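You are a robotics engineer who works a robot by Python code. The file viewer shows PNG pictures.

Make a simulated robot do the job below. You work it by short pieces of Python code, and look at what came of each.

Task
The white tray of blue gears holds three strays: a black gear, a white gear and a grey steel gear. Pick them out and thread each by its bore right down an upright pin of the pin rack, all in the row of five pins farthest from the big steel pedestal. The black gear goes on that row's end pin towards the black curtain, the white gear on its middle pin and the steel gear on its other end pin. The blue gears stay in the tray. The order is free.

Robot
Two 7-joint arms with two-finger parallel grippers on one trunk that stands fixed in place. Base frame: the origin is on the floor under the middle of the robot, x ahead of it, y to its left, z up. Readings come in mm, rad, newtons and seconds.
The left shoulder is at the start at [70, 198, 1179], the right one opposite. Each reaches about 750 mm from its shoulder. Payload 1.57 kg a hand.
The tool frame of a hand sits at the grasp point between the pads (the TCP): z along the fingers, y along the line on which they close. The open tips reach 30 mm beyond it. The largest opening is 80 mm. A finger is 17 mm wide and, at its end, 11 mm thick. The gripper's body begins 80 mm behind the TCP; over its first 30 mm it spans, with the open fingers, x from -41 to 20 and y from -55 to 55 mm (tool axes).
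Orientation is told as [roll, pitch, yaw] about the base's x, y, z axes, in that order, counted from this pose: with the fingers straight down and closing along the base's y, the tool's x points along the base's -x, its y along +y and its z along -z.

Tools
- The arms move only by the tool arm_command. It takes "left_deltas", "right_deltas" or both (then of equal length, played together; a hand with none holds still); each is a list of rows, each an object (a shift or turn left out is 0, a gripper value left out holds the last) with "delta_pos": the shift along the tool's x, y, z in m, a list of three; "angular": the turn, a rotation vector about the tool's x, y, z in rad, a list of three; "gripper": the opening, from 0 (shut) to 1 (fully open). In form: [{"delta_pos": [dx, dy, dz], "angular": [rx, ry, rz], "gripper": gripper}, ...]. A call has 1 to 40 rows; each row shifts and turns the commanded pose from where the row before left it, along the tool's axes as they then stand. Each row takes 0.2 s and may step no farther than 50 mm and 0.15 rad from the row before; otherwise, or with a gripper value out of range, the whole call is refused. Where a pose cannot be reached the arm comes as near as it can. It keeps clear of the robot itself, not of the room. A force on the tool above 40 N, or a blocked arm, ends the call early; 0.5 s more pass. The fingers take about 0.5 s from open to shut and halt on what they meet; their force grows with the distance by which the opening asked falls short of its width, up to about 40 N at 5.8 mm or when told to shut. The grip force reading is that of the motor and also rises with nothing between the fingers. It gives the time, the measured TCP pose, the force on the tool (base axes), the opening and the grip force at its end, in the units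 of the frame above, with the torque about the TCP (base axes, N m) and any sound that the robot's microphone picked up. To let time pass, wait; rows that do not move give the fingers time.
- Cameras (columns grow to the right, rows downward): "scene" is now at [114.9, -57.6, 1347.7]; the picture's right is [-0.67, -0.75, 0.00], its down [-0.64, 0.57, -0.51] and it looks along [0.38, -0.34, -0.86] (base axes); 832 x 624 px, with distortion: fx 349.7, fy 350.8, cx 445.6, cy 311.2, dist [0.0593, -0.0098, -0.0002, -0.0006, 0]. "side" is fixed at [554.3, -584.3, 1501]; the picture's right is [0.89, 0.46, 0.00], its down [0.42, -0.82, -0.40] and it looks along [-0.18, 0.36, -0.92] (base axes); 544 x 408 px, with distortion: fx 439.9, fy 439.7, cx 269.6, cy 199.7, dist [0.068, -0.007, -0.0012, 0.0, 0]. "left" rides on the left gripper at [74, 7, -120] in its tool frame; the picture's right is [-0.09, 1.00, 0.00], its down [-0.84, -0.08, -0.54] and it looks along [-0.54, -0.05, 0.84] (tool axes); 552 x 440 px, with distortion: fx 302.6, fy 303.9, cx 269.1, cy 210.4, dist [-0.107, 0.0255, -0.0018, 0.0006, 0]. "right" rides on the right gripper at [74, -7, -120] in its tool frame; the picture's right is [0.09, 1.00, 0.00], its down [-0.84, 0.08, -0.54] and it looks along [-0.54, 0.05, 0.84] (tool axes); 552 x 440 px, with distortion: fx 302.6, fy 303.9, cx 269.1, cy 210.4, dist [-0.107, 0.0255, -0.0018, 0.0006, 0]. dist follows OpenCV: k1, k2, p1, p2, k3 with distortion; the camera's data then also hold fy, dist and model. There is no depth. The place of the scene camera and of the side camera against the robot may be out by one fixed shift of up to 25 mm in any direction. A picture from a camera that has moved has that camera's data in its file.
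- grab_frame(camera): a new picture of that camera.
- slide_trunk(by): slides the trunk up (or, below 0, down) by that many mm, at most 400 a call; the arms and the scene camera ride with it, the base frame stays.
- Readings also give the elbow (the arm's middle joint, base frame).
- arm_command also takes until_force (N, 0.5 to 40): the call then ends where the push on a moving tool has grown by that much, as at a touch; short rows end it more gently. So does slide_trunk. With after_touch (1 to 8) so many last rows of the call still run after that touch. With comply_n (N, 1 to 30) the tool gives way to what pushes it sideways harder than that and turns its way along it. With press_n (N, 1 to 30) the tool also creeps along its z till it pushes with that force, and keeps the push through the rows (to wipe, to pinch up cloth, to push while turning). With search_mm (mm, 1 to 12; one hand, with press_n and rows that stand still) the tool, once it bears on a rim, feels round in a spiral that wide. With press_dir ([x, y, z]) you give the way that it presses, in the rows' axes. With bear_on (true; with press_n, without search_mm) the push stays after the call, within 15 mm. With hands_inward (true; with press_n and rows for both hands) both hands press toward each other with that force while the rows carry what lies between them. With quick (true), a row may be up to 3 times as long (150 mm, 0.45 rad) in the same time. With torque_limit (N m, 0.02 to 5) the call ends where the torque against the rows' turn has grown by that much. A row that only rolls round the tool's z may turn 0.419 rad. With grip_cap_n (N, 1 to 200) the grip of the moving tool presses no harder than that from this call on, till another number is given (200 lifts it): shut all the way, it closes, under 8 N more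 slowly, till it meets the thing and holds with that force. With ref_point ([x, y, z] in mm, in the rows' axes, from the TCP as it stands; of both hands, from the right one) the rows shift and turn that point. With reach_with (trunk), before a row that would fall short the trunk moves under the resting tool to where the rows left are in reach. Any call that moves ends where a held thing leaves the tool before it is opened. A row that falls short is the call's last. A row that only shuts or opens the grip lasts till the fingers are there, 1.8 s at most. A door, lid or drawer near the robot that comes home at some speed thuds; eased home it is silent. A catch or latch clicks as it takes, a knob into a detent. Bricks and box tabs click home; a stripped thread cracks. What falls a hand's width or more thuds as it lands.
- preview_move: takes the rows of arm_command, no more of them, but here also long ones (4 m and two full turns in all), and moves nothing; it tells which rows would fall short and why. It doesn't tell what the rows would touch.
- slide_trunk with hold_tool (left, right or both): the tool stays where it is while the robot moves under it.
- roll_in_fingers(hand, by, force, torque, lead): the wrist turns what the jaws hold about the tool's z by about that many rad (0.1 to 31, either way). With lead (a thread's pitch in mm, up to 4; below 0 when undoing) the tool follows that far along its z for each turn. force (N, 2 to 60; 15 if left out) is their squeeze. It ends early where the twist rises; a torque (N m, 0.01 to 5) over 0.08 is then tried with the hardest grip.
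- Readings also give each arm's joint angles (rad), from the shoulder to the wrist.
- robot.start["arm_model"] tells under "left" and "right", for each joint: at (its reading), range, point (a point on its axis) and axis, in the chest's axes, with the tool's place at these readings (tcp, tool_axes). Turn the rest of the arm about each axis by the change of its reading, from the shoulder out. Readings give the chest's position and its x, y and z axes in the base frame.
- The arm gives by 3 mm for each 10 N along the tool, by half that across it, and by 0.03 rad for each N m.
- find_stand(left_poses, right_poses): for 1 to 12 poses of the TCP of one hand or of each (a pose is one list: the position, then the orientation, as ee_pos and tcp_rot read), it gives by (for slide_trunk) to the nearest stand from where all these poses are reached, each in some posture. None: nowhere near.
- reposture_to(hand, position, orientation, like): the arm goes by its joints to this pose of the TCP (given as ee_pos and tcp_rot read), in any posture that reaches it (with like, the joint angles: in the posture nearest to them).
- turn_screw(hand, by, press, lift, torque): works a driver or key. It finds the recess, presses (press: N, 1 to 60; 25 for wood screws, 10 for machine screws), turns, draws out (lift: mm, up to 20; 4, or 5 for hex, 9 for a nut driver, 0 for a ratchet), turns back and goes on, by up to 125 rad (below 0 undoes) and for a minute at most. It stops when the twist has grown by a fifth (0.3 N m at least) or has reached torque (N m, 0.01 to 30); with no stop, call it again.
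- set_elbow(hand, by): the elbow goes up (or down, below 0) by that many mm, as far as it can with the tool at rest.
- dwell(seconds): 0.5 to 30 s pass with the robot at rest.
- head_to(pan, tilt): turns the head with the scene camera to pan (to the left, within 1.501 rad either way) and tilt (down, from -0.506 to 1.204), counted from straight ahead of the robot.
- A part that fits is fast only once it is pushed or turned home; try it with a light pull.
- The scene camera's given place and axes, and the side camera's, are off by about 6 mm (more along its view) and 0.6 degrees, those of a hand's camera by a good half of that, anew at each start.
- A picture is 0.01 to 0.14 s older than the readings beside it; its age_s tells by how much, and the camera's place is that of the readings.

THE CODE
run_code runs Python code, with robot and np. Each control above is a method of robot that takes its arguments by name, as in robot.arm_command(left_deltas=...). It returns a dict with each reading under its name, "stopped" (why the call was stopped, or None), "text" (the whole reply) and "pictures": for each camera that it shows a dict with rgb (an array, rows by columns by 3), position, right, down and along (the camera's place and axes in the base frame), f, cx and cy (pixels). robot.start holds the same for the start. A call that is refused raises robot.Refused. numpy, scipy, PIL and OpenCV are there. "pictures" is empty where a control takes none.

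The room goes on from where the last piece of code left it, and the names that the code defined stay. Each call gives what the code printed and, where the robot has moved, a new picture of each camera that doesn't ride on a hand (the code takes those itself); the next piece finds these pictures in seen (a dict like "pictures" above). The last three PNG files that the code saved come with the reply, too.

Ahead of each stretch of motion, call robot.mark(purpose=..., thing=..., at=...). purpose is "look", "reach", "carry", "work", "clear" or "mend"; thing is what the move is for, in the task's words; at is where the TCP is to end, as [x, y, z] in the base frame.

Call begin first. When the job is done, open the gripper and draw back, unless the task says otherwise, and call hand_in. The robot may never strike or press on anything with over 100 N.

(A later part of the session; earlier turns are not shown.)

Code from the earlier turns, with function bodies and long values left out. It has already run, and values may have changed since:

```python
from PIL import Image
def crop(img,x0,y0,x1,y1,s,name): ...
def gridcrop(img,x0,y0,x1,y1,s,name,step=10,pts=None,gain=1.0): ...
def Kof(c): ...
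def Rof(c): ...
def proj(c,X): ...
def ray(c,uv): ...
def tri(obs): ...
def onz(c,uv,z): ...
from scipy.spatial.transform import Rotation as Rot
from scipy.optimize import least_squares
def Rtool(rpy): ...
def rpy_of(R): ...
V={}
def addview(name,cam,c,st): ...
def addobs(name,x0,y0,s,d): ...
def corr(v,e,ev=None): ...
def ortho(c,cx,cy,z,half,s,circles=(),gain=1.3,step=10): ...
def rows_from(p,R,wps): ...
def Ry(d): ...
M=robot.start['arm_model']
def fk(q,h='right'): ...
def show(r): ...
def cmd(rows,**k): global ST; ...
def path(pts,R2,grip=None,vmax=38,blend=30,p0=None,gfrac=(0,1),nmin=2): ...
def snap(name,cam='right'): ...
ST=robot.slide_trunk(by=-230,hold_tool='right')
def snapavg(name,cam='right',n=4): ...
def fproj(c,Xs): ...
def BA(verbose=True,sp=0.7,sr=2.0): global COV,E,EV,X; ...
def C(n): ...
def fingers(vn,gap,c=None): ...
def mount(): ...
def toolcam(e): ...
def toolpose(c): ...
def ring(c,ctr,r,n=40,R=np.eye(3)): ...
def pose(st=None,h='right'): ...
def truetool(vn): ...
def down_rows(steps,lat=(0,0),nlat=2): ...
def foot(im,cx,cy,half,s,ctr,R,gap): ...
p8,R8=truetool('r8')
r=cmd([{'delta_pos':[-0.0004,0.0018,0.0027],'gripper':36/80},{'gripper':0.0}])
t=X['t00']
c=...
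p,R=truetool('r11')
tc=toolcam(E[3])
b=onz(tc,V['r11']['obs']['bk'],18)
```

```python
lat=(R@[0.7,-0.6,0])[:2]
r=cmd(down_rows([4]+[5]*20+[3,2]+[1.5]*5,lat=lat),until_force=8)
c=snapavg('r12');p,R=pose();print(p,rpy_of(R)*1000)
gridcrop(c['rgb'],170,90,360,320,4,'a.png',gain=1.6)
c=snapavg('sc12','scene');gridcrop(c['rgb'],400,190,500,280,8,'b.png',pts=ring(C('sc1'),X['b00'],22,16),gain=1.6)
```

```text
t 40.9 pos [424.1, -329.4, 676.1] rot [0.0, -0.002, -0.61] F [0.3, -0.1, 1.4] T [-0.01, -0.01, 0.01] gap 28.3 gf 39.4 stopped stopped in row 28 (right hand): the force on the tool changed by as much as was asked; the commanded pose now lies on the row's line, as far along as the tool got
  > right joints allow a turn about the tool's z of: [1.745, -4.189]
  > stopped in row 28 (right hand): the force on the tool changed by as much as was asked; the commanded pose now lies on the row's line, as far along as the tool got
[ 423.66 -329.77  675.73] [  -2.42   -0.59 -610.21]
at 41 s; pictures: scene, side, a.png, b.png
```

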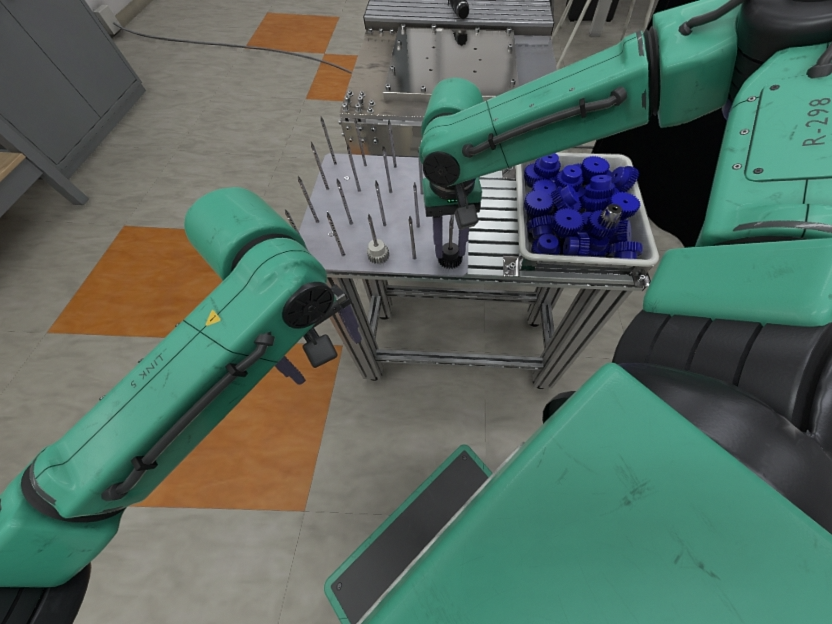

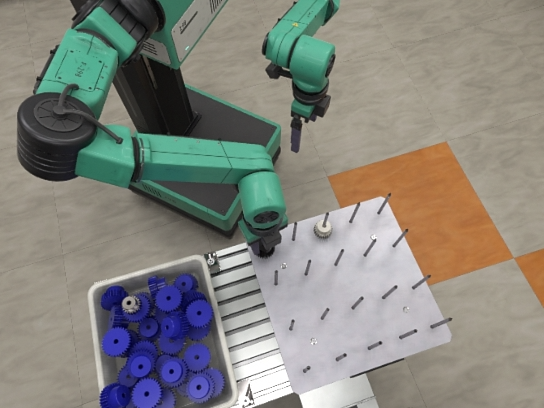

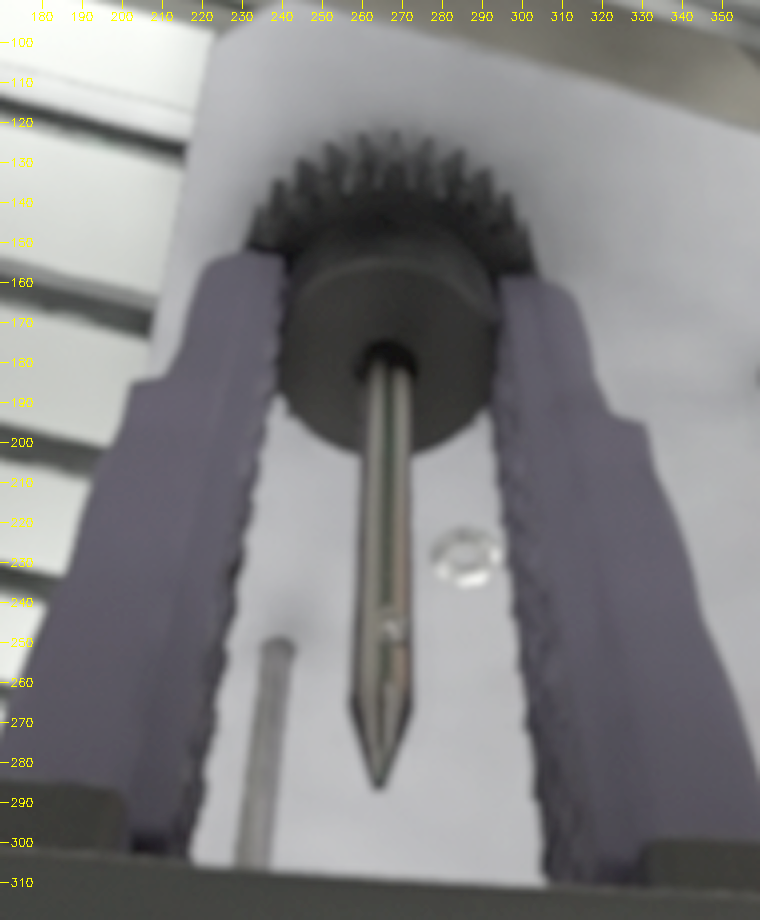

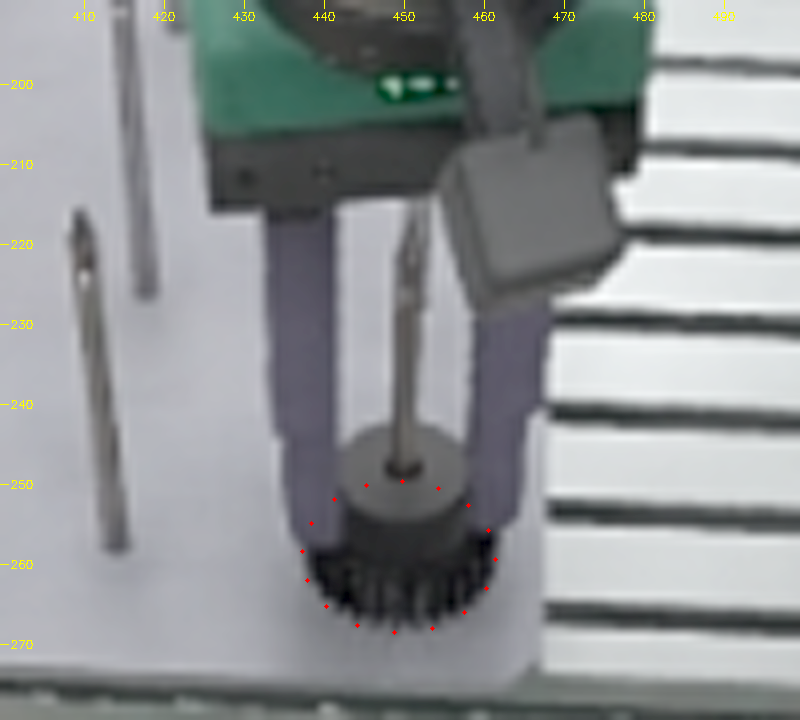

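```python
p,R=pose();g=X['steel']
robot.mark(purpose='clear',thing='black gear',at=[float(p[0]),float(p[1]),778.])
cmd([{'gripper':41/80}]+path([[p[0],p[1],778]],R,vmax=40))
robot.mark(purpose='reach',thing='steel gear',at=[float(g[0]),float(g[1]),float(g[2]+19.3)])
p,R=pose();p=(p+np.array(ST['right_ee_pos']))/2
cmd(path([[g[0],g[1],790],[g[0],g[1],g[2]+22.5]],R,vmax=42,blend=60,p0=p))
c=snapavg('r13');p,R=pose();print(g,p,rpy_of(R)*1000)
gridcrop(c['rgb'],180,60,480,320,4,'a.png',pts=np.vstack([proj(C('r13'),[X[k] for k in X]),fproj(toolcam(E[3]),np.array([[0,0,p[2]-g[2]]]))]),gain=1.4)
```

```text
t 42.5 pos [423.4, -329.6, 776.6] rot [-0.001, -0.001, -0.609] F [1.0, 0.7, -0.2] T [0.01, 0.04, -0.02] gap 41.5 gf 0.1 stopped None
  > right joints allow a turn about the tool's z of: [1.92, -4.189]
t 45.1 pos [270.8, -551.2, 740.3] rot [-0.003, 0.001, -0.609] F [0.4, -1.6, -0.7] T [-0.02, -0.02, -0.02] gap 41.5 gf 0.1 stopped None
  > right joints allow a turn about the tool's z of: [2.443, -3.491]
[ 269.92 -551.99  716.01] [ 270.55 -551.74  741.51] [  -1.7     3.79 -610.91]
at 45 s; pictures: scene, side, a.png
```

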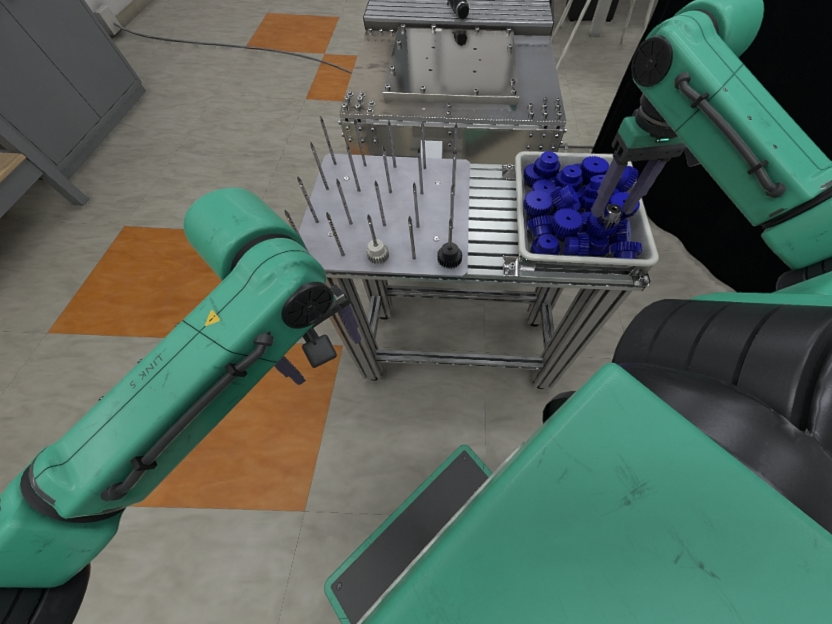

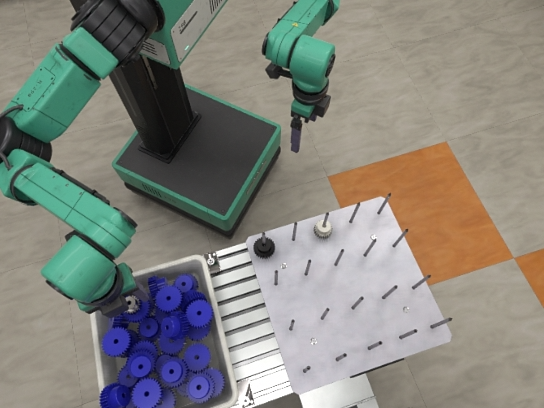

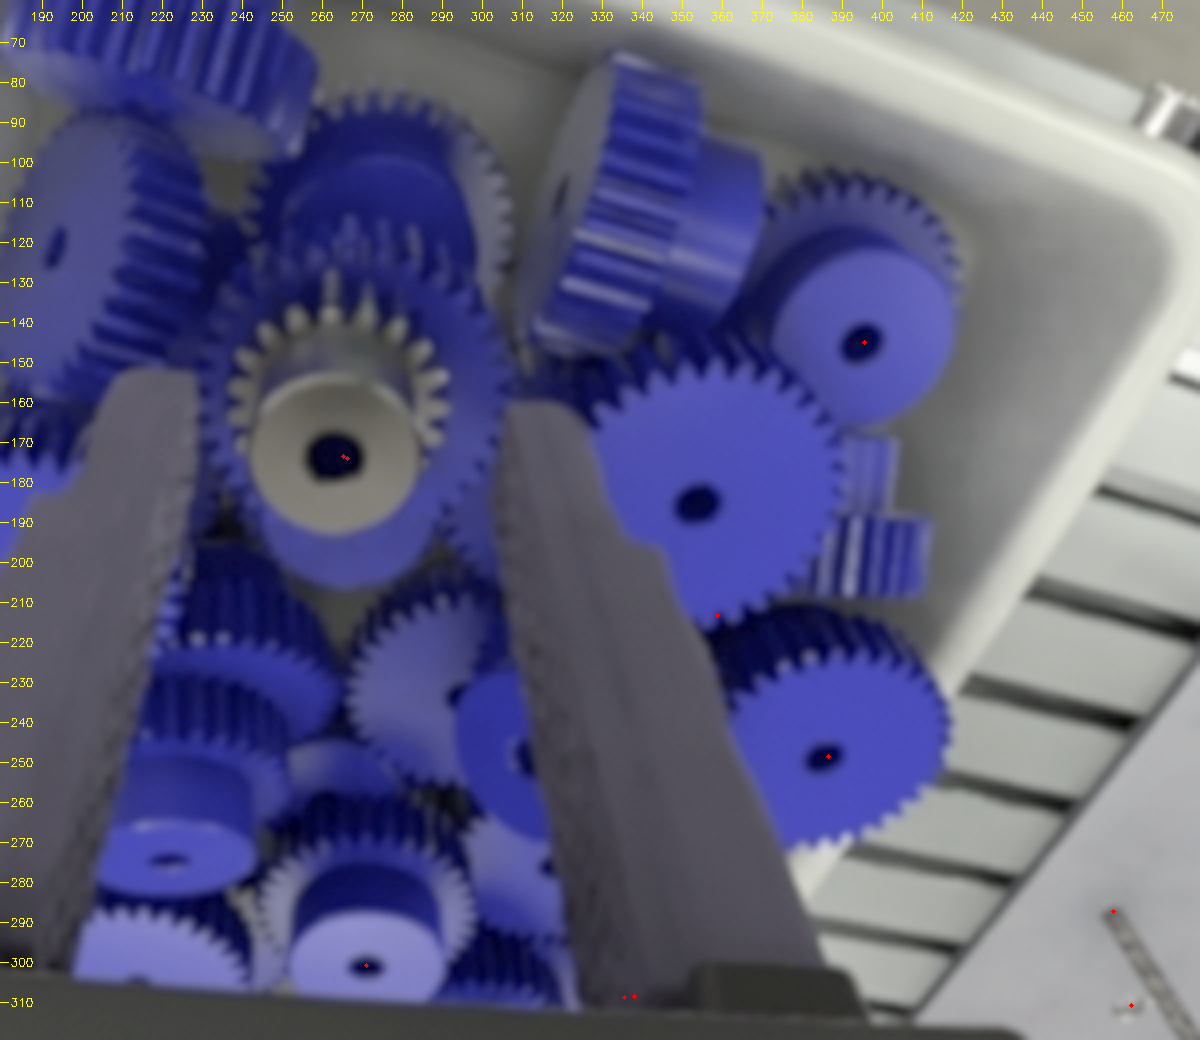

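```python
addobs('r13',180,60,4,dict(steel=(335,457),g1=(861,344),g2=(824,758),g3=(366,967),b20=(1111,915)))
BA(False,sp=0.6,sr=1.5)
p,R=truetool('r13');off=R.T@(X['steel']-p);print(p,rpy_of(R)*1000,off)
t=X['t04'];print(t)
def carry_wps(p,R,t,zt=808,ze=794,v=36):
    w=[(p+[0,0,h],R) for h in (2,6,13,24,40)]
    d=np.array([t[0]-p[0],t[1]-p[1],0]);L=np.linalg.norm(d);d/=L
    n=int(np.ceil((L-48-52)/v))
    S=[(5,p[2]+58),(22,zt-2)]+[(s,zt) for s in np.linspace(48,L-52,n+1)]+[(L-27,zt),(L-11,zt-2),(L-2,zt-8),(L,ze)]
    return w+[(np.array([p[0],p[1],z])+d*s,R) for s,z in S]
w=carry_wps(p,R,t)+[(np.array([t[0],t[1],z]),R) for z in (770,740,710,690,670,720,790)]
print(len(w),robot.preview_move(right_deltas=rows_from(p,R,w))['text'])
```

```text
[ 270.62 -551.19  741.4 ] [  -2.26    4.74 -610.74] [-0.32 -1.43 26.14]
[ 608.35 -145.74  729.76]
31 right hand would fall short: row 20, 21, 22, 23, 24, 25, 26, 27, 28, 29, 30, 31 (row 20: joint 1, 2 at its end (1 is at the shoulder); short by 27.0 mm and 0.0 rad; another posture of the arm reaches the last pose; with reach_with the robot looks for a place from which the rows are in reach)
at 45 s; pictures: scene, side
```

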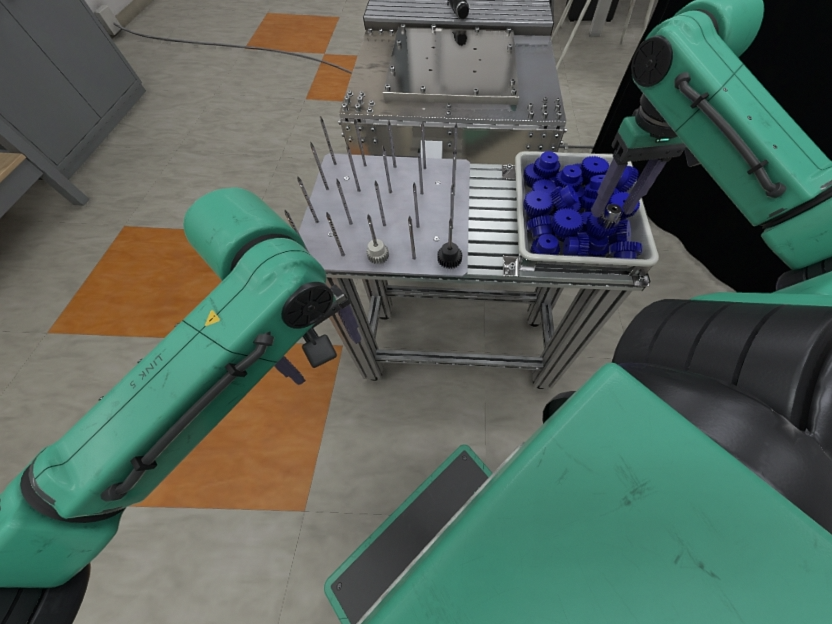

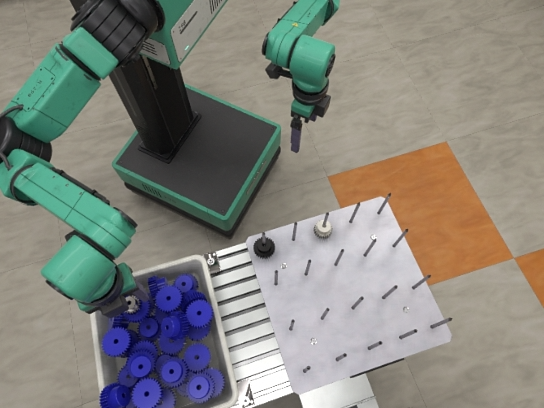

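```python
print(ST['right_joint angles'],ST['right_elbow'])
A_=np.array(ST['chest axes']).T;cp=np.array(ST['chest position'])
lim=np.array(M['right']['range'])
def fkb(q):
    a,b,pts,ax=fk(q);return A_@a+cp,A_@b,pts@A_.T+cp
def ik(p,R,q0,fix=None):
    def f(q):
        a,b,_=fkb(q);r=[a-p,300*Rot.from_matrix(R.T@b).as_rotvec(),0.3*(q-q0)]
        if fix: r.append([300*(q[fix[0]]-fix[1])])
        return np.concatenate(r)
    s=least_squares(f,np.clip(q0,lim[:,0]+1e-3,lim[:,1]-1e-3),bounds=(lim[:,0],lim[:,1]));return s.x,np.linalg.norm(s.fun[:6])
q=np.array(ST['right_joint angles'])
for q1 in np.arange(q[0],2.9,0.3):
    q,e=ik(p,R,q,(0,q1));print(q,round(e,2),fkb(q)[2][3])
tail=lambda R:[(np.array([t[0],t[1],z]),R) for z in (794,740,672,790)]
for name,mid in dict(direct=[],inner=[(280,-450,808)],inner2=[(250,-500,808),(330,-380,808)],outer=[(400,-560,808)],outer2=[(450,-500,808)],high=[(270,-552,880),(450,-330,880)]).items():
    w=[(np.array([p[0],p[1],800]),R)]+[(np.array(m,float),R) for m in mid]+tail(R)
    print(name,robot.preview_move(right_deltas=rows_from(p,R,w))['text'][:170])
```

```text
[-0.789, 1.073, 1.08, 1.888, 1.299, -1.883, 0.476] [11.4, -429.3, 870.4]
[-0.79  1.08  1.07  1.87  1.3  -1.88  0.48] 0.0 [  11.23 -430.89  873.32]
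[-0.49  1.01  0.91  1.85  1.15 -2.01  0.42] 2.79 [  29.93 -421.42  840.32]
[-0.23  1.    0.71  1.7   1.02 -2.01  0.34] 33.8 [  62.59 -418.99  829.06]
[ 0.05  1.07  0.48  1.45  0.98 -2.01  0.26] 61.99 [  99.75 -424.07  842.82]
[ 0.36  1.22  0.1   1.22  1.11 -2.01  0.24] 83.02 [ 124.67 -434.3   881.99]
[ 0.71  2.08 -1.02  1.87  1.88 -1.25  0.46] 0.0 [  14.43 -428.39 1035.67]
[ 1.01  2.02 -1.2   1.88  1.75 -1.38  0.5 ] 0.0 [   2.84 -435.04 1003.32]
[ 1.31  1.99 -1.39  1.88  1.65 -1.49  0.51] 0.0 [  -2.62 -438.24  973.93]
[ 1.61  1.98 -1.59  1.88  1.56 -1.6   0.51] 0.0 [  -3.84 -439.06  946.08]
[ 1.91  1.99 -1.79  1.88  1.47 -1.7   0.51] 0.0 [  -1.3  -437.75  918.08]
[ 2.21  2.03 -1.98  1.88  1.36 -1.82  0.49] 0.0 [   5.77 -433.9   888.28]
[ 2.51  2.1  -2.15  1.87  1.23 -1.95  0.45] 0.0 [  19.66 -426.25  855.45]
[ 2.79  2.14 -2.33  1.78  1.08 -2.01  0.38] 19.43 [  46.14 -419.41  831.89]
direct right hand would fall short: row 2, 3, 4, 5 (row 2: joint 1, 2 at its end (1 is at the shoulder); short by 80.0 mm and 0.0 rad; another posture of the arm reaches the las
inner right hand would fall short: row 3, 4, 5, 6 (row 3: joint 1, 2 at its end (1 is at the shoulder); short by 76.0 mm and 0.0 rad; another posture of the arm reaches the las
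inner2 right hand would fall short: row 4, 5, 6, 7 (row 4: joint 1, 2 at its end (1 is at the shoulder); short by 72.0 mm and 0.0 rad; another posture of the arm reaches the las
outer right hand would fall short: row 3, 4, 5, 6 (row 3: joint 1, 2 at its end (1 is at the shoulder); short by 92.0 mm and 0.0 rad; another posture of the arm reaches the las
outer2 right hand would fall short: row 3, 4, 5, 6 (row 3: joint 1, 2 at its end (1 is at the shoulder); short by 99.0 mm and 0.0 rad; another posture of the arm reaches the las
high right hand would fall short: row 2, 3, 4, 5, 6, 7 (row 2: joint 1, 6 at its end (1 is at the shoulder); short by 40.0 mm and 0.0 rad; another posture of the arm reaches t
at 45 s; pictures: scene, side
```

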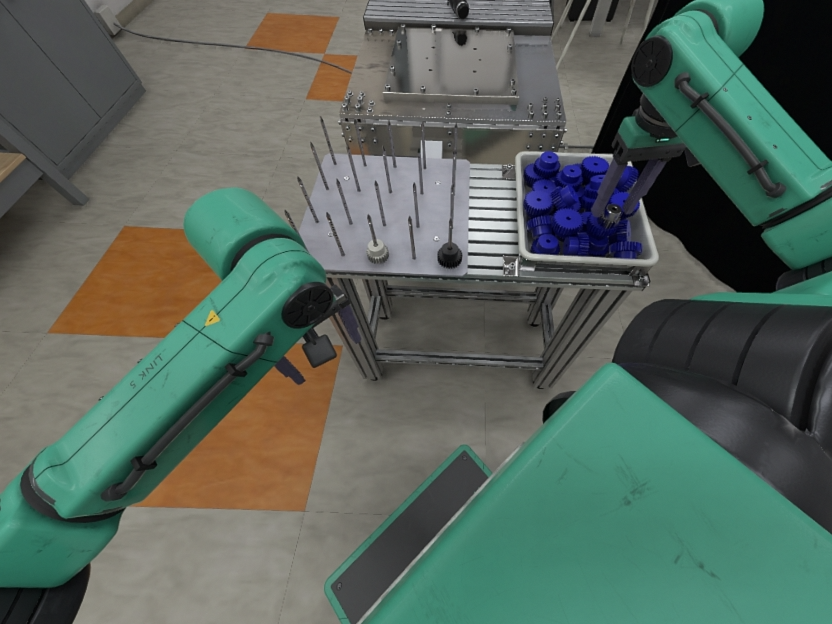

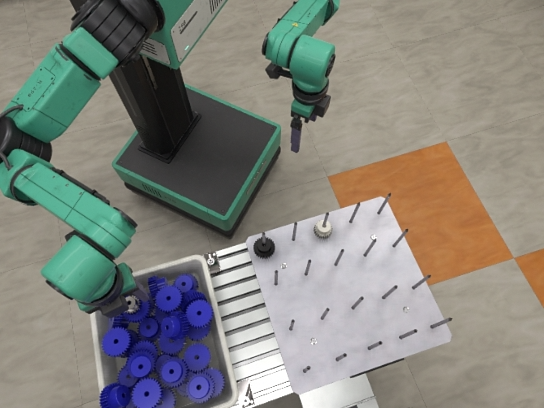

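```python
q0=np.array(ST['right_joint angles'])
for zs in (790,815):
  qa,e=ik(np.array([270,-552,zs]),R,q0);print('start',zs,qa,e)
  for ze in (815,):
    for q1 in (1.4,1.5,1.6,1.75,1.9):
        qb,e=ik(np.array([t[0],t[1],ze]),R,np.array([q1,0.3,-1.5,0.85,1.5,-1.6,1.5]),(0,q1))
        tr=[fkb(qa+(qb-qa)*s) for s in np.linspace(0,1,11)]
        print(q1,qb,round(e,2),'elbow',tr[-1][2][3])
        print('   ',[tuple(int(v) for v in a[0]) for a in tr]);print('    tilt',[int(np.degrees(np.arccos(-a[1][2,2]))) for a in tr])
        print('    down',ik(np.array([t[0],t[1],674]),R,qb))
```

```text
start 790 [-0.77  1.15  1.19  1.86  1.37 -2.01  0.49] 0.00012546363110725793
1.4 [ 1.41 -0.04 -0.5   0.64  0.53 -1.96  0.97] 9.01 elbow [ 319.09 -174.62  933.45]
    [(270, -552, 789), (258, -563, 742), (264, -551, 686), (292, -517, 634), (336, -466, 597), (391, -403, 582), (448, -336, 590), (501, -273, 621), (544, -218, 669), (578, -175, 734), (601, -146, 812)]
    tilt [0, 7, 15, 22, 29, 33, 34, 32, 25, 14, 0]
    down (array([ 1.32, -0.04, -0.91,  0.38,  0.86, -1.57,  0.95]), np.float64(0.012964782729364957))
1.5 [ 1.5  -0.02 -0.71  0.52  0.75 -1.89  0.98] 3.27 elbow [ 319.62 -174.85  953.67]
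    [(270, -552, 789), (261, -558, 736), (272, -540, 678), (305, -500, 626), (353, -441, 591), (408, -373, 579), (463, -304, 591), (510, -241, 623), (550, -193, 672), (582, -161, 734), (605, -145, 814)]
code33:10: RuntimeWarning: invalid value encountered in arccos
  print('   ',[tuple(int(v) for v in a[0]) for a in tr]);print('    tilt',[int(np.degrees(np.arccos(-a[1][2,2]))) for a in tr])
Traceback (most recent call last):
  File "code33", line 10, in <module>
    print('   ',[tuple(int(v) for v in a[0]) for a in tr]);print('    tilt',[int(np.degrees(np.arccos(-a[1][2,2]))) for a in tr])
                                                                             ~~~^^^^^^^^^^^^^^^^^^^^^^^^^^^^^^^^^^^
ValueError: cannot convert float NaN to integer
at 45 s; pictures: none, as the robot has not moved
```

```python
def line_wps(p,R,pts,step=36):
    w=[];a=np.array(p,float)
    for b in pts:
        b=np.array(b,float);n=max(1,int(np.ceil(np.linalg.norm(b-a)/step)))
        w+=[(a+(b-a)*i/n,R) for i in range(1,n+1)];a=b
    return w
for z in (750,735,710,680):
    w=line_wps(p,R,[(p[0],p[1],735),(t[0],t[1],z),(t[0],t[1],672),(t[0],t[1],790)])
    print(z,len(w),robot.preview_move(right_deltas=rows_from(p,R,w))['text'][:220])
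for z in (710,680,650):
    w=line_wps(p,R,[(p[0],p[1],735),(320,-492,z),(t[0],t[1],z+20),(t[0],t[1],672),(t[0],t[1],790)])
    print('b',z,len(w),robot.preview_move(right_deltas=rows_from(p,R,w))['text'][:220])
```

```text
750 23 right hand would fall short: row 14, 15, 16, 17, 18, 19 (row 14: joint 1, 2 at its end (1 is at the shoulder); short by 16.0 mm and 0.0 rad; another posture of the arm reaches the last pose; with reach_with the robot loo
735 22 right hand would fall short: row 14, 15, 16, 17, 18 (row 14: joint 1, 2 at its end (1 is at the shoulder); short by 19.0 mm and 0.0 rad; another posture of the arm reaches the last pose; with reach_with the robot looks f
710 22 right hand would fall short: row 14, 15, 16, 17, 18 (row 14: joint 1, 2 at its end (1 is at the shoulder); short by 27.0 mm and 0.0 rad; another posture of the arm reaches the last pose; with reach_with the robot looks f
680 21 right hand would fall short: row 13, 14, 15, 16 (row 13: joint 1, 2 at its end (1 is at the shoulder); short by 4.0 mm and 0.0 rad; another posture of the arm reaches the last pose; with reach_with the robot looks for a 
b 710 23 every row is in reach
b 680 22 every row is in reach
b 650 23 every row is in reach
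at 45 s; pictures: scene, side
```

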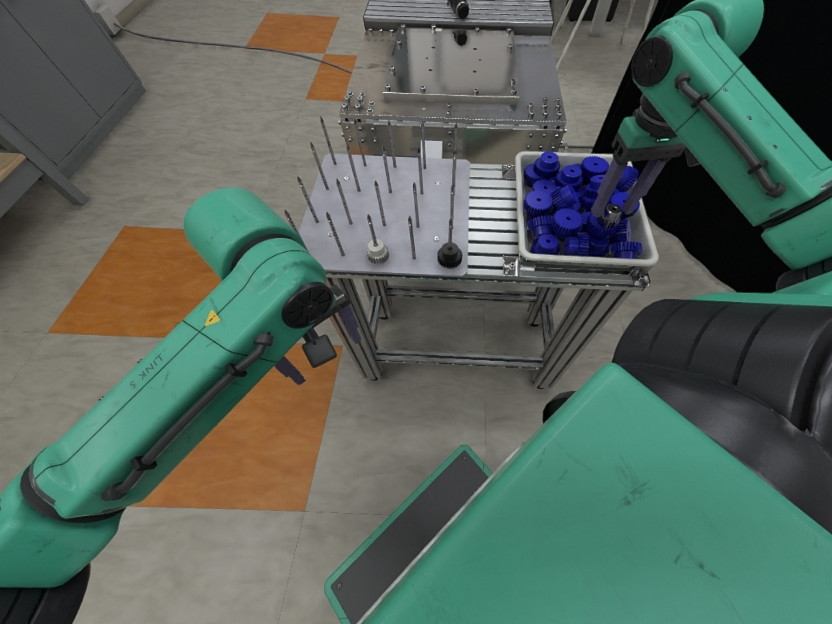

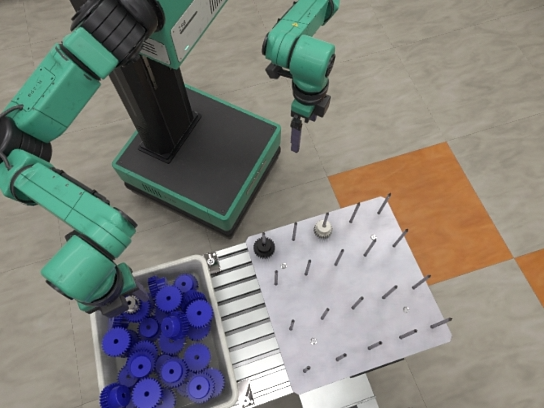

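```python
def carry2(p,R,t,zt,ze,v=36):
    d=np.array([t[0]-p[0],t[1]-p[1],0]);L=np.linalg.norm(d);d/=L
    n=int(np.ceil((L-130-52)/v));dz=zt-p[2]
    S=[(s,p[2]+dz*f) for s,f in((4,.06),(14,.22),(30,.48),(50,.76),(74,.96),(100,1))]+[(s,zt) for s in np.linspace(130,L-52,n+1)]+[(L-27,zt),(L-11,zt+(ze-zt)*.15),(L-2,zt+(ze-zt)*.6),(L,ze)]
    return [(np.array([p[0],p[1],z])+d*s,R) for s,z in S]
for zt in (725,715,705,695,685):
    pa=np.array([270,-552,735.])
    w=[(pa,R)]+carry2(pa,R,t,zt,zt-10)+[(np.array([t[0]+4,t[1],zt-12]),R),(np.array([t[0],t[1],zt+40]),R),(np.array([t[0],t[1],zt+95]),R)]
    print(zt,len(w),robot.preview_move(right_deltas=rows_from(p,R,w))['text'][:220])
```

```text
725 25 right hand would fall short: row 17, 18, 19, 20, 21, 22, 23, 24, 25 (row 17: joint 1, 2 at its end (1 is at the shoulder); short by 5.0 mm and 0.0 rad; another posture of the arm reaches the last pose; with reach_with th
715 25 right hand would fall short: row 17, 18, 19, 20, 21, 22, 23, 24, 25 (row 17: joint 1, 2 at its end (1 is at the shoulder); short by 8.0 mm and 0.0 rad; another posture of the arm reaches the last pose; with reach_with th
705 25 every row is in reach
695 25 every row is in reach
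685 25 every row is in reach
at 45 s; pictures: scene, side
```

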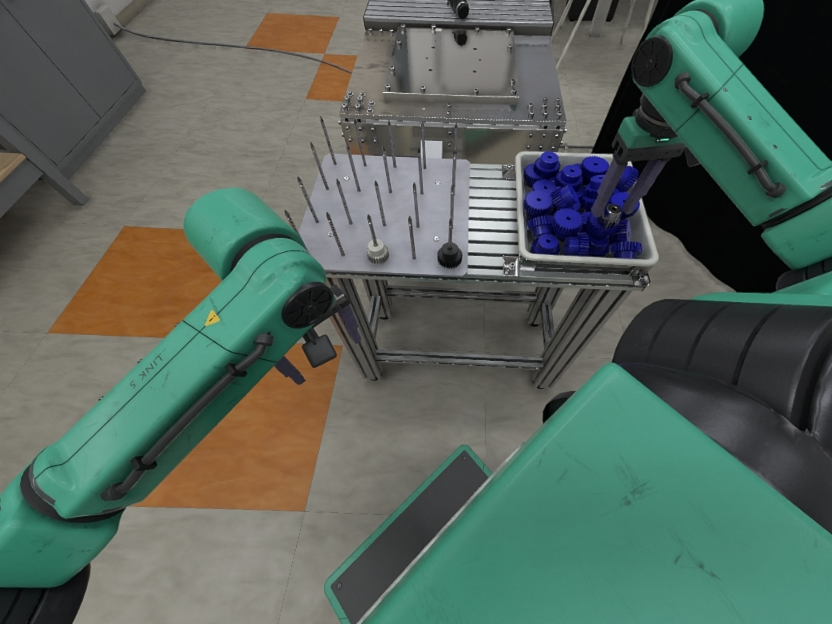

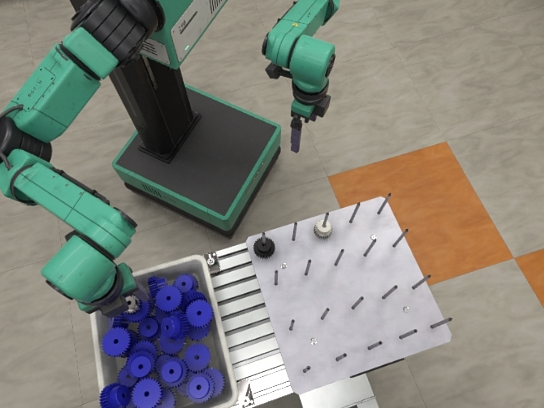

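```python
r=cmd([{'delta_pos':[-0.0002,-0.0013,0.003],'gripper':31/80},{'delta_pos':[0,0,0.0025]},{'delta_pos':[0,0,0.0015]},{'gripper':0.0}])
c=snapavg('r14');p,R=pose();print(p,rpy_of(R)*1000)
gridcrop(c['rgb'],190,110,340,240,7,'a.png',pts=fproj(toolcam(E[3]),np.array([[0,0,19.1]])),gain=1.5)
c=snapavg('sc14','scene');gridcrop(c['rgb'],580,180,650,245,12,'b.png',gain=1.8)
```

```text
t 46.5 pos [269.0, -554.4, 735.2] rot [-0.001, -0.005, -0.607] F [0.6, -1.0, 4.0] T [0.02, 0.03, 0.04] gap 22.8 gf 40.3 stopped None
  > right joints allow a turn about the tool's z of: [2.618, -3.491]
[ 269.32 -553.59  733.04] [  -3.68   -3.54 -608.5 ]
at 47 s; pictures: scene, side, a.png, b.png
```

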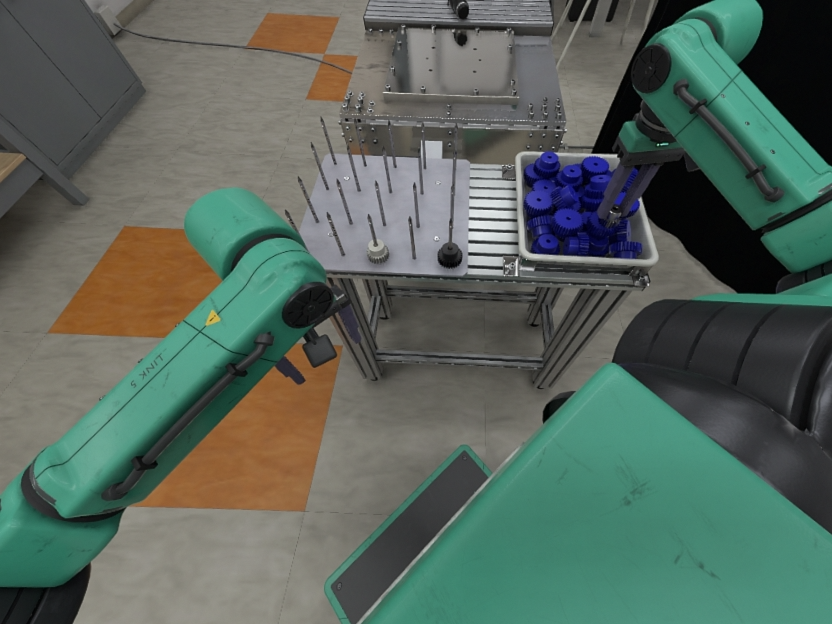

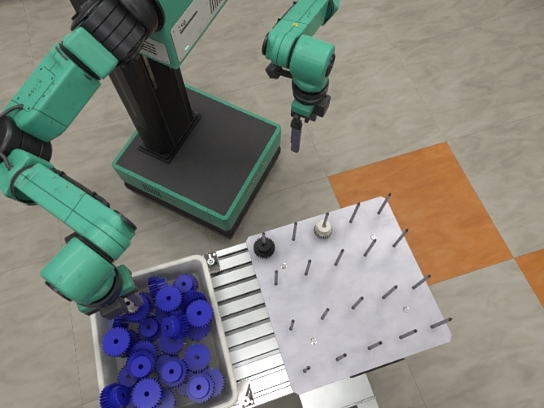

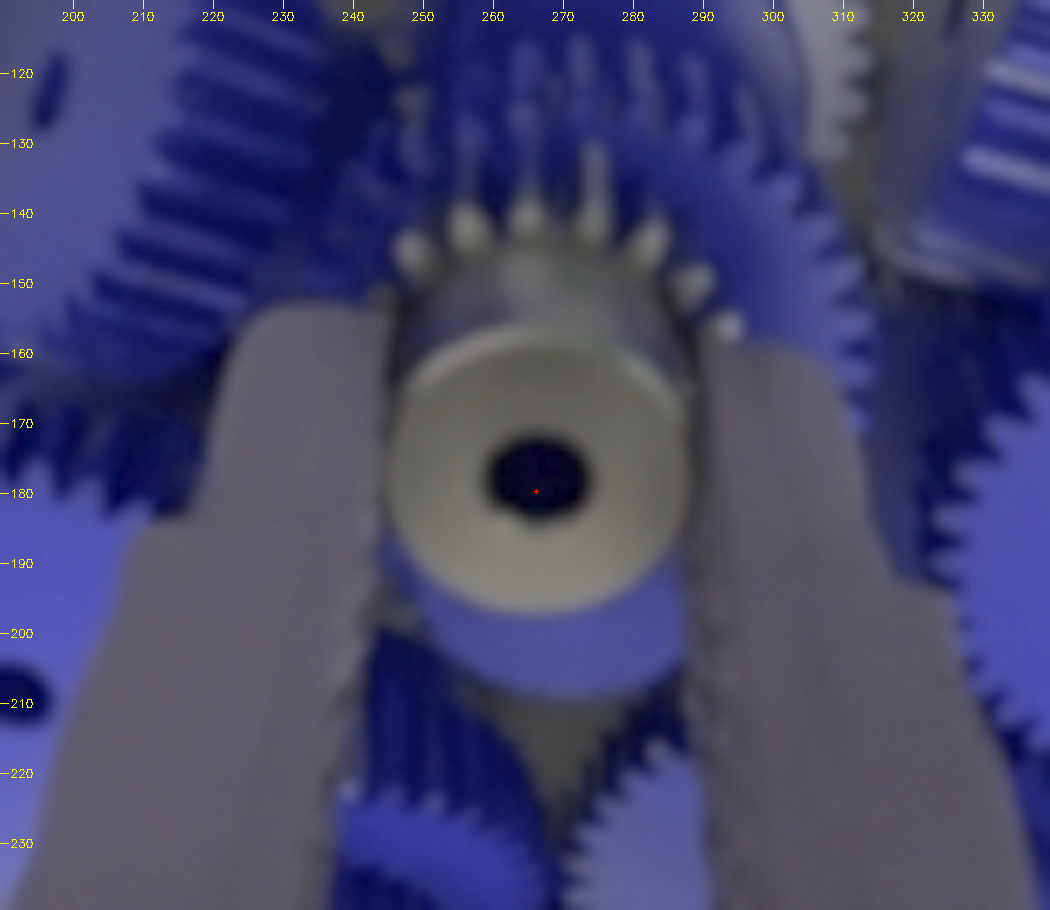

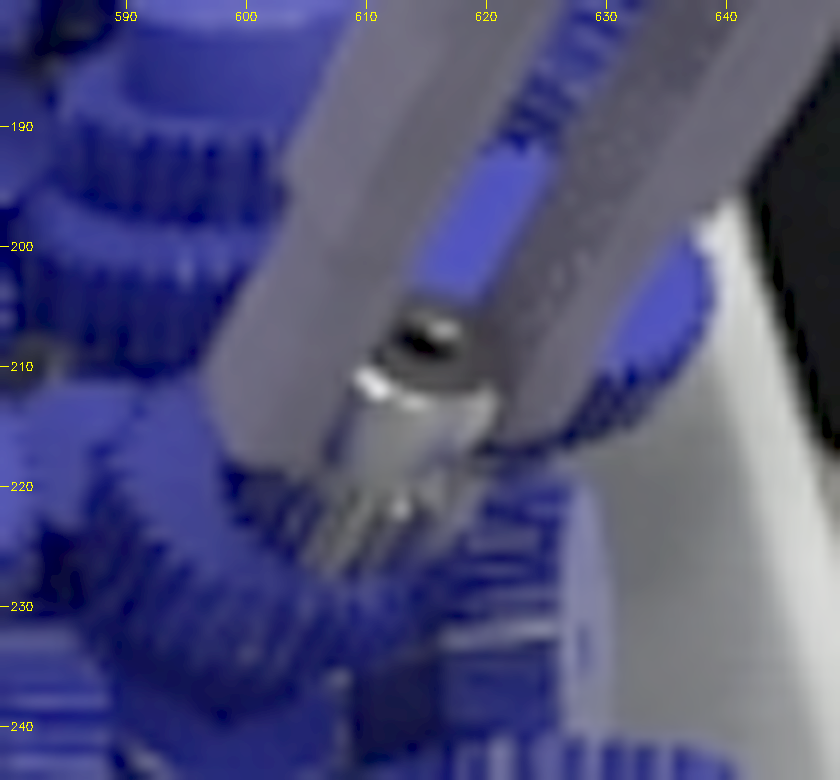

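```python
t=X['t04']
robot.mark(purpose='carry',thing='steel gear',at=[float(t[0]),float(t[1]),677.])
ST=robot.slide_trunk(by=112);show(ST);print(ST['right_joint angles'])
p,R=pose();p=(p+np.array(ST['right_ee_pos']))/2
rows=rows_from(p,R,carry2(p,R,t,808,797))
pv=robot.preview_move(right_deltas=rows)['text'];print(pv)
if 'every row' in pv and ST['right_finger_gap']>20:
    cmd(rows);print(ST['right_joint angles'],ST['right_elbow'],ST['chest position'])
    c=snapavg('r15');p,R=pose();print(t,p,rpy_of(R)*1000)
    gridcrop(c['rgb'],50,50,320,290,5,'a.png',gain=1.2)
    pr={k:((proj(C('r15'),X[k])[0]-[50,50]+0.5)*5).round().tolist() for k in X if k[0] in 'bts' and k[1] in '0123'}
    print({k:v for k,v in pr.items() if 0<v[0]<1350 and 0<v[1]<1200})
    c=snapavg('sc15','scene');u=proj(C('sc15'),t)[0].astype(int);print(u[0]-35,u[1]-50);a=gridcrop(c['rgb'],u[0]-35,u[1]-50,u[0]+55,u[1]+50,8,None,gain=1.5)
    c=snapavg('si15','side');b=gridcrop(c['rgb'],355,150,425,250,8,None,gain=1.5)
    Image.fromarray(np.hstack([a,b])).save('b.png')
```

```text
t 48.4 pos [269.1, -554.4, 843.1] rot [-0.002, 0.003, -0.609] F [-0.4, -0.5, -0.8] T [0.0, 0.01, 0.01] gap 22.8 gf 40.1 stopped None
[-0.801, 1.065, 1.072, 1.881, 1.29, -1.859, 0.463]
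every row is in reach
t 53.8 pos [611.2, -145.3, 799.3] rot [0.001, -0.001, -0.61] F [0.0, 0.2, -1.2] T [0.02, -0.03, 0.02] gap 22.8 gf 39.7 stopped None
  > right joints allow a turn about the tool's z of: [2.094, -4.014]
[1.304, 0.08, -1.033, 0.618, 0.995, -1.63, 1.056] [314.7, -195.2, 1008.8] [3.8, -0.4, 1061.7]
[ 608.35 -145.74  729.76] [ 609.46 -145.51  799.25] [  -2.93    1.75 -611.04]
{'b01': [62.0, 11.0], 'b02': [407.0, 97.0], 'b03': [752.0, 185.0], 'b04': [1089.0, 276.0], 'b11': [86.0, 411.0], 'b12': [390.0, 484.0], 'b13': [694.0, 558.0], 'b14': [993.0, 631.0], 'b21': [118.0, 774.0], 'b22': [382.0, 837.0], 'b23': [648.0, 896.0], 'b24': [907.0, 954.0], 'b31': [144.0, 1015.0], 'b32': [382.0, 1069.0], 'b33': [620.0, 1121.0], 'b34': [852.0, 1169.0], 's1': [10.0, 862.0], 's2': [872.0, 464.0], 's3': [756.0, 1029.0], 't02': [93.0, 223.0], 't03': [592.0, 345.0], 't04': [1082.0, 468.0], 't12': [130.0, 736.0], 't13': [545.0, 831.0], 't14': [954.0, 924.0], 't22': [177.0, 1143.0]}
274 205
at 54 s; pictures: scene, side, a.png, b.png
```

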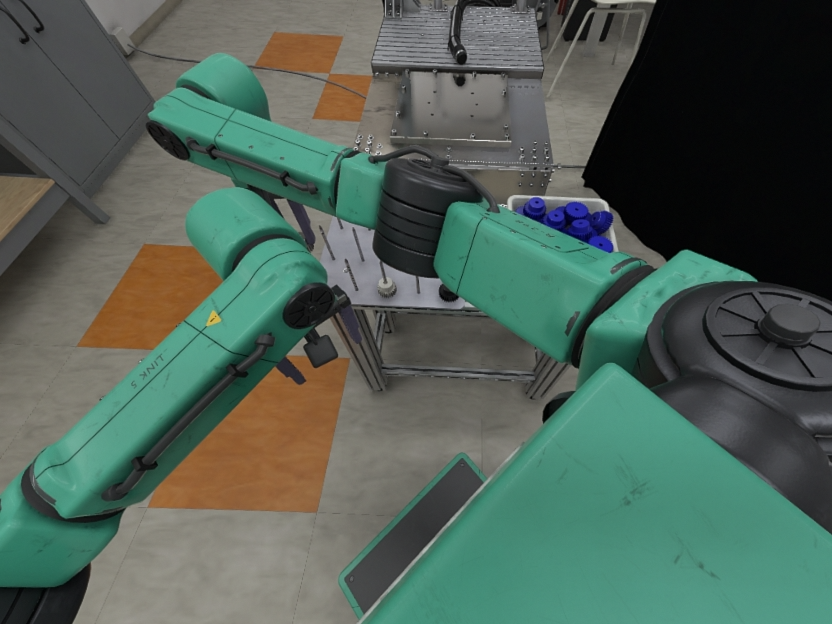

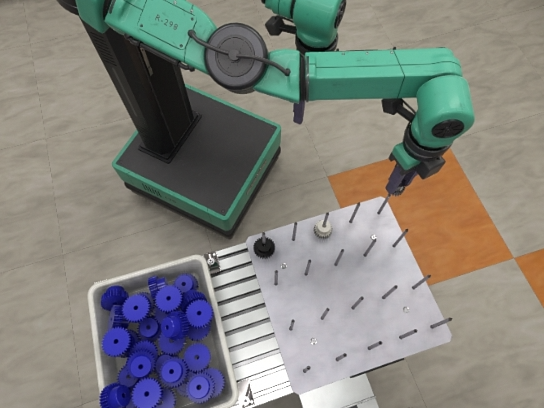

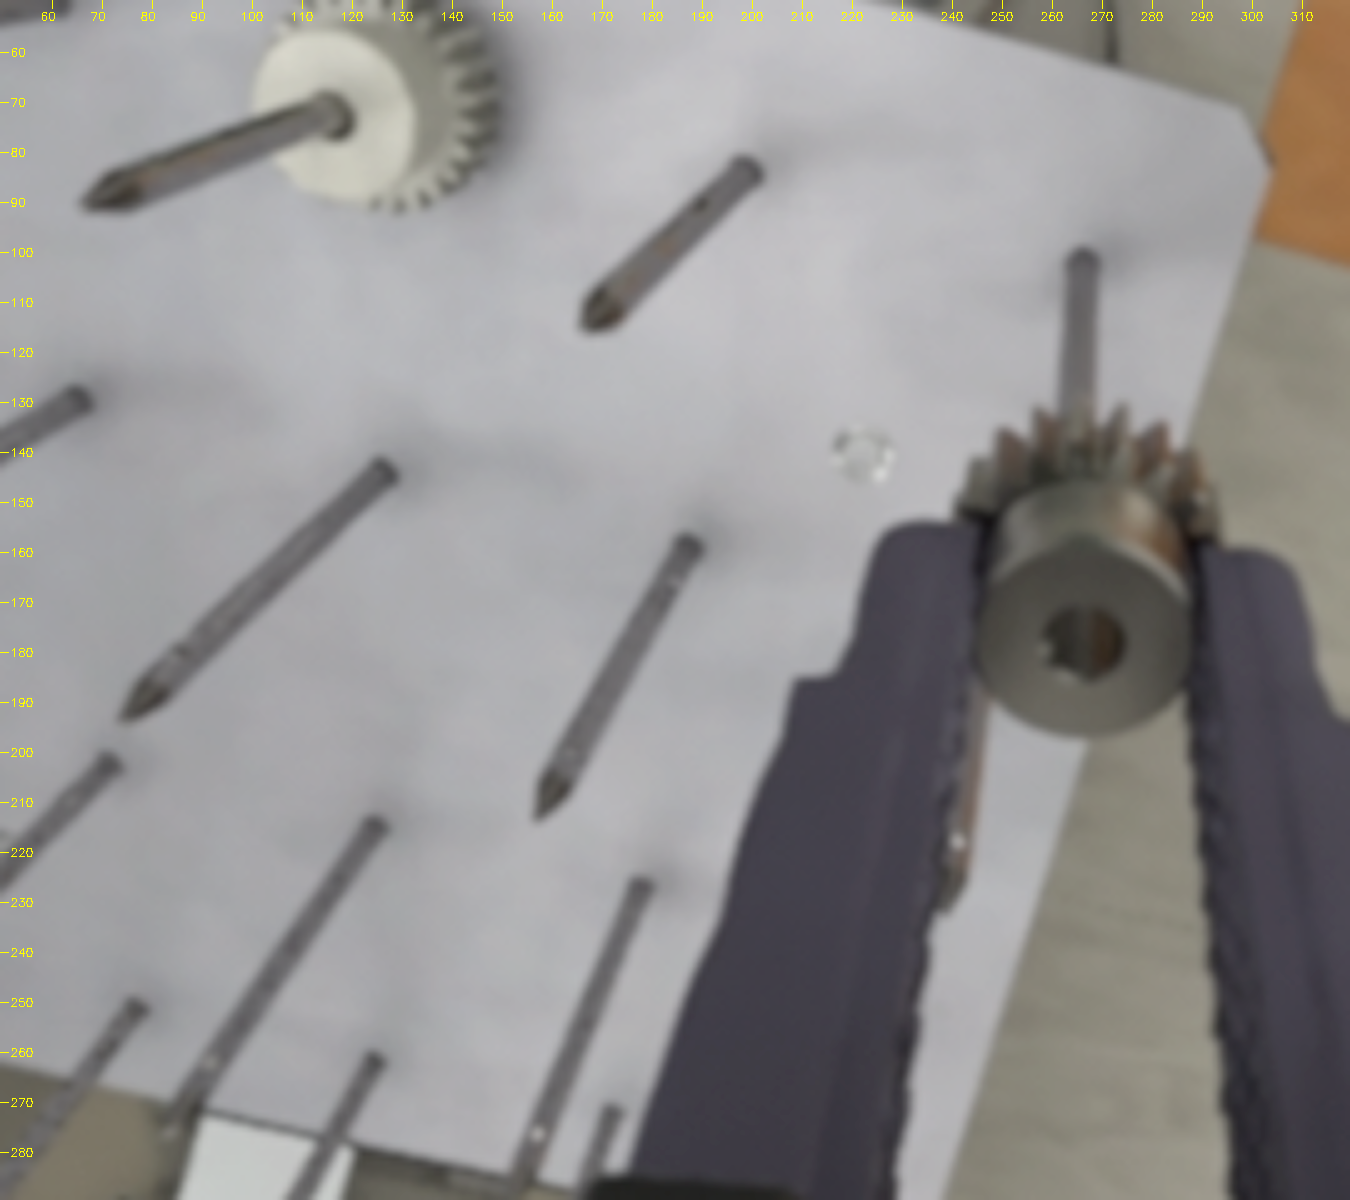

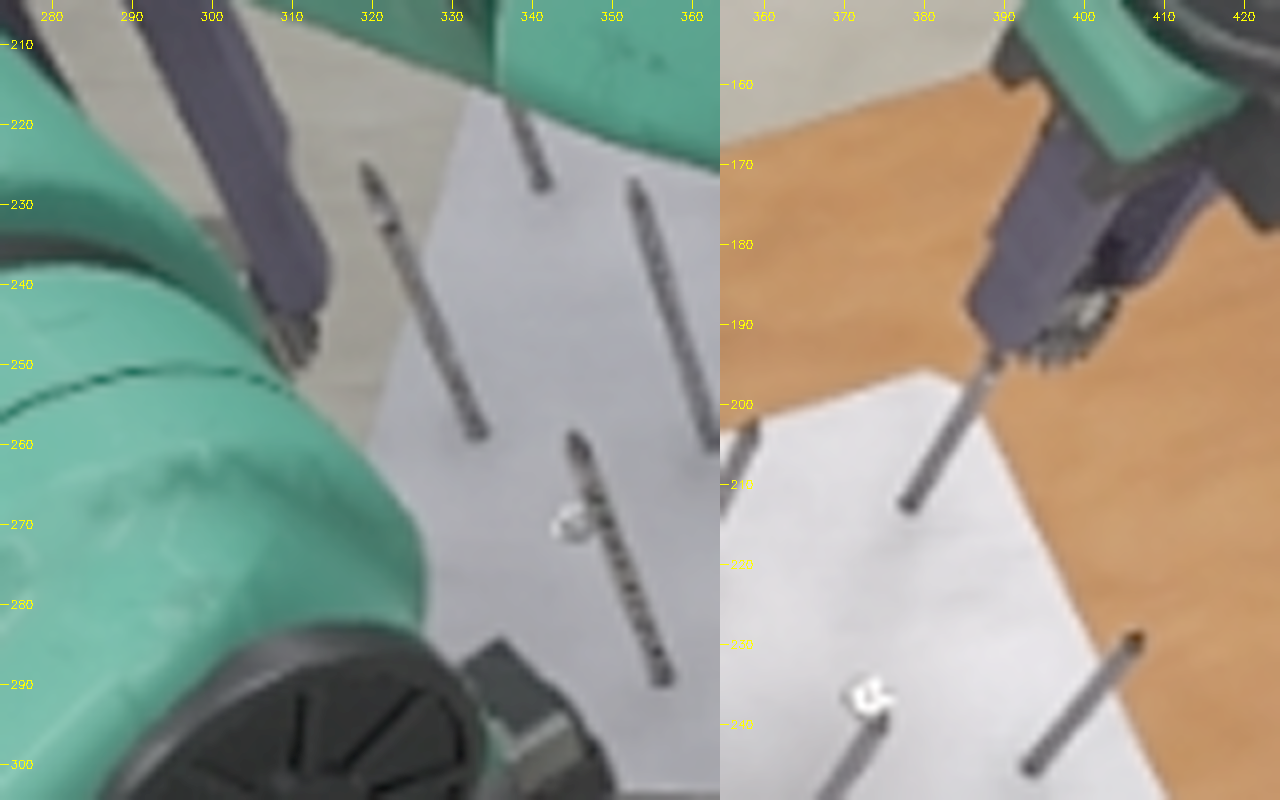

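```python
addobs('r15',50,50,5,dict(b03=(745,173),b04=(1082,264),b11=(77,401),b12=(382,473),b13=(687,548),b21=(109,766),b22=(375,827),b23=(640,887),b31=(136,1008),b32=(375,1061),b33=(612,1113),s2=(863,455),t02=(82,208),t03=(583,329),t12=(120,721),t13=(536,821)))
BA(False,sp=0.6,sr=1.5)
p,R=truetool('r15');tc=toolcam(E[3]);u=np.array([1084,642])/5-0.5+50
print(p,rpy_of(R)*1000,EV['r15'],R.T@(X['t04']-p),R.T@(X['b04']-p))
print([onz(tc,u,z) for z in (18,19,20,21)])
b=onz(tc,u,19.7)
gridcrop(V['r15']['c']['rgb'],210,95,325,215,8,'a.png',gain=1.5,pts=np.vstack([ring(tc,b,12,24),ring(tc,b+[0,0,14.5],16.5,24),ring(tc,b+[0,0,29.5],16.5,24)]))
```

```text
[ 610.63 -145.48  799.65] [  -1.51    0.54 -609.69] [ 0.9  -0.11  0.3   1.35 -1.81  0.42] [ 2.53 -1.95 69.63] [  2.42  -1.8  171.48]
[array([ 1.57, -0.  , 18.  ]), array([ 1.06,  0.04, 19.  ]), array([ 0.54,  0.08, 20.  ]), array([ 0.03,  0.12, 21.  ])]
at 54 s; pictures: a.png
```

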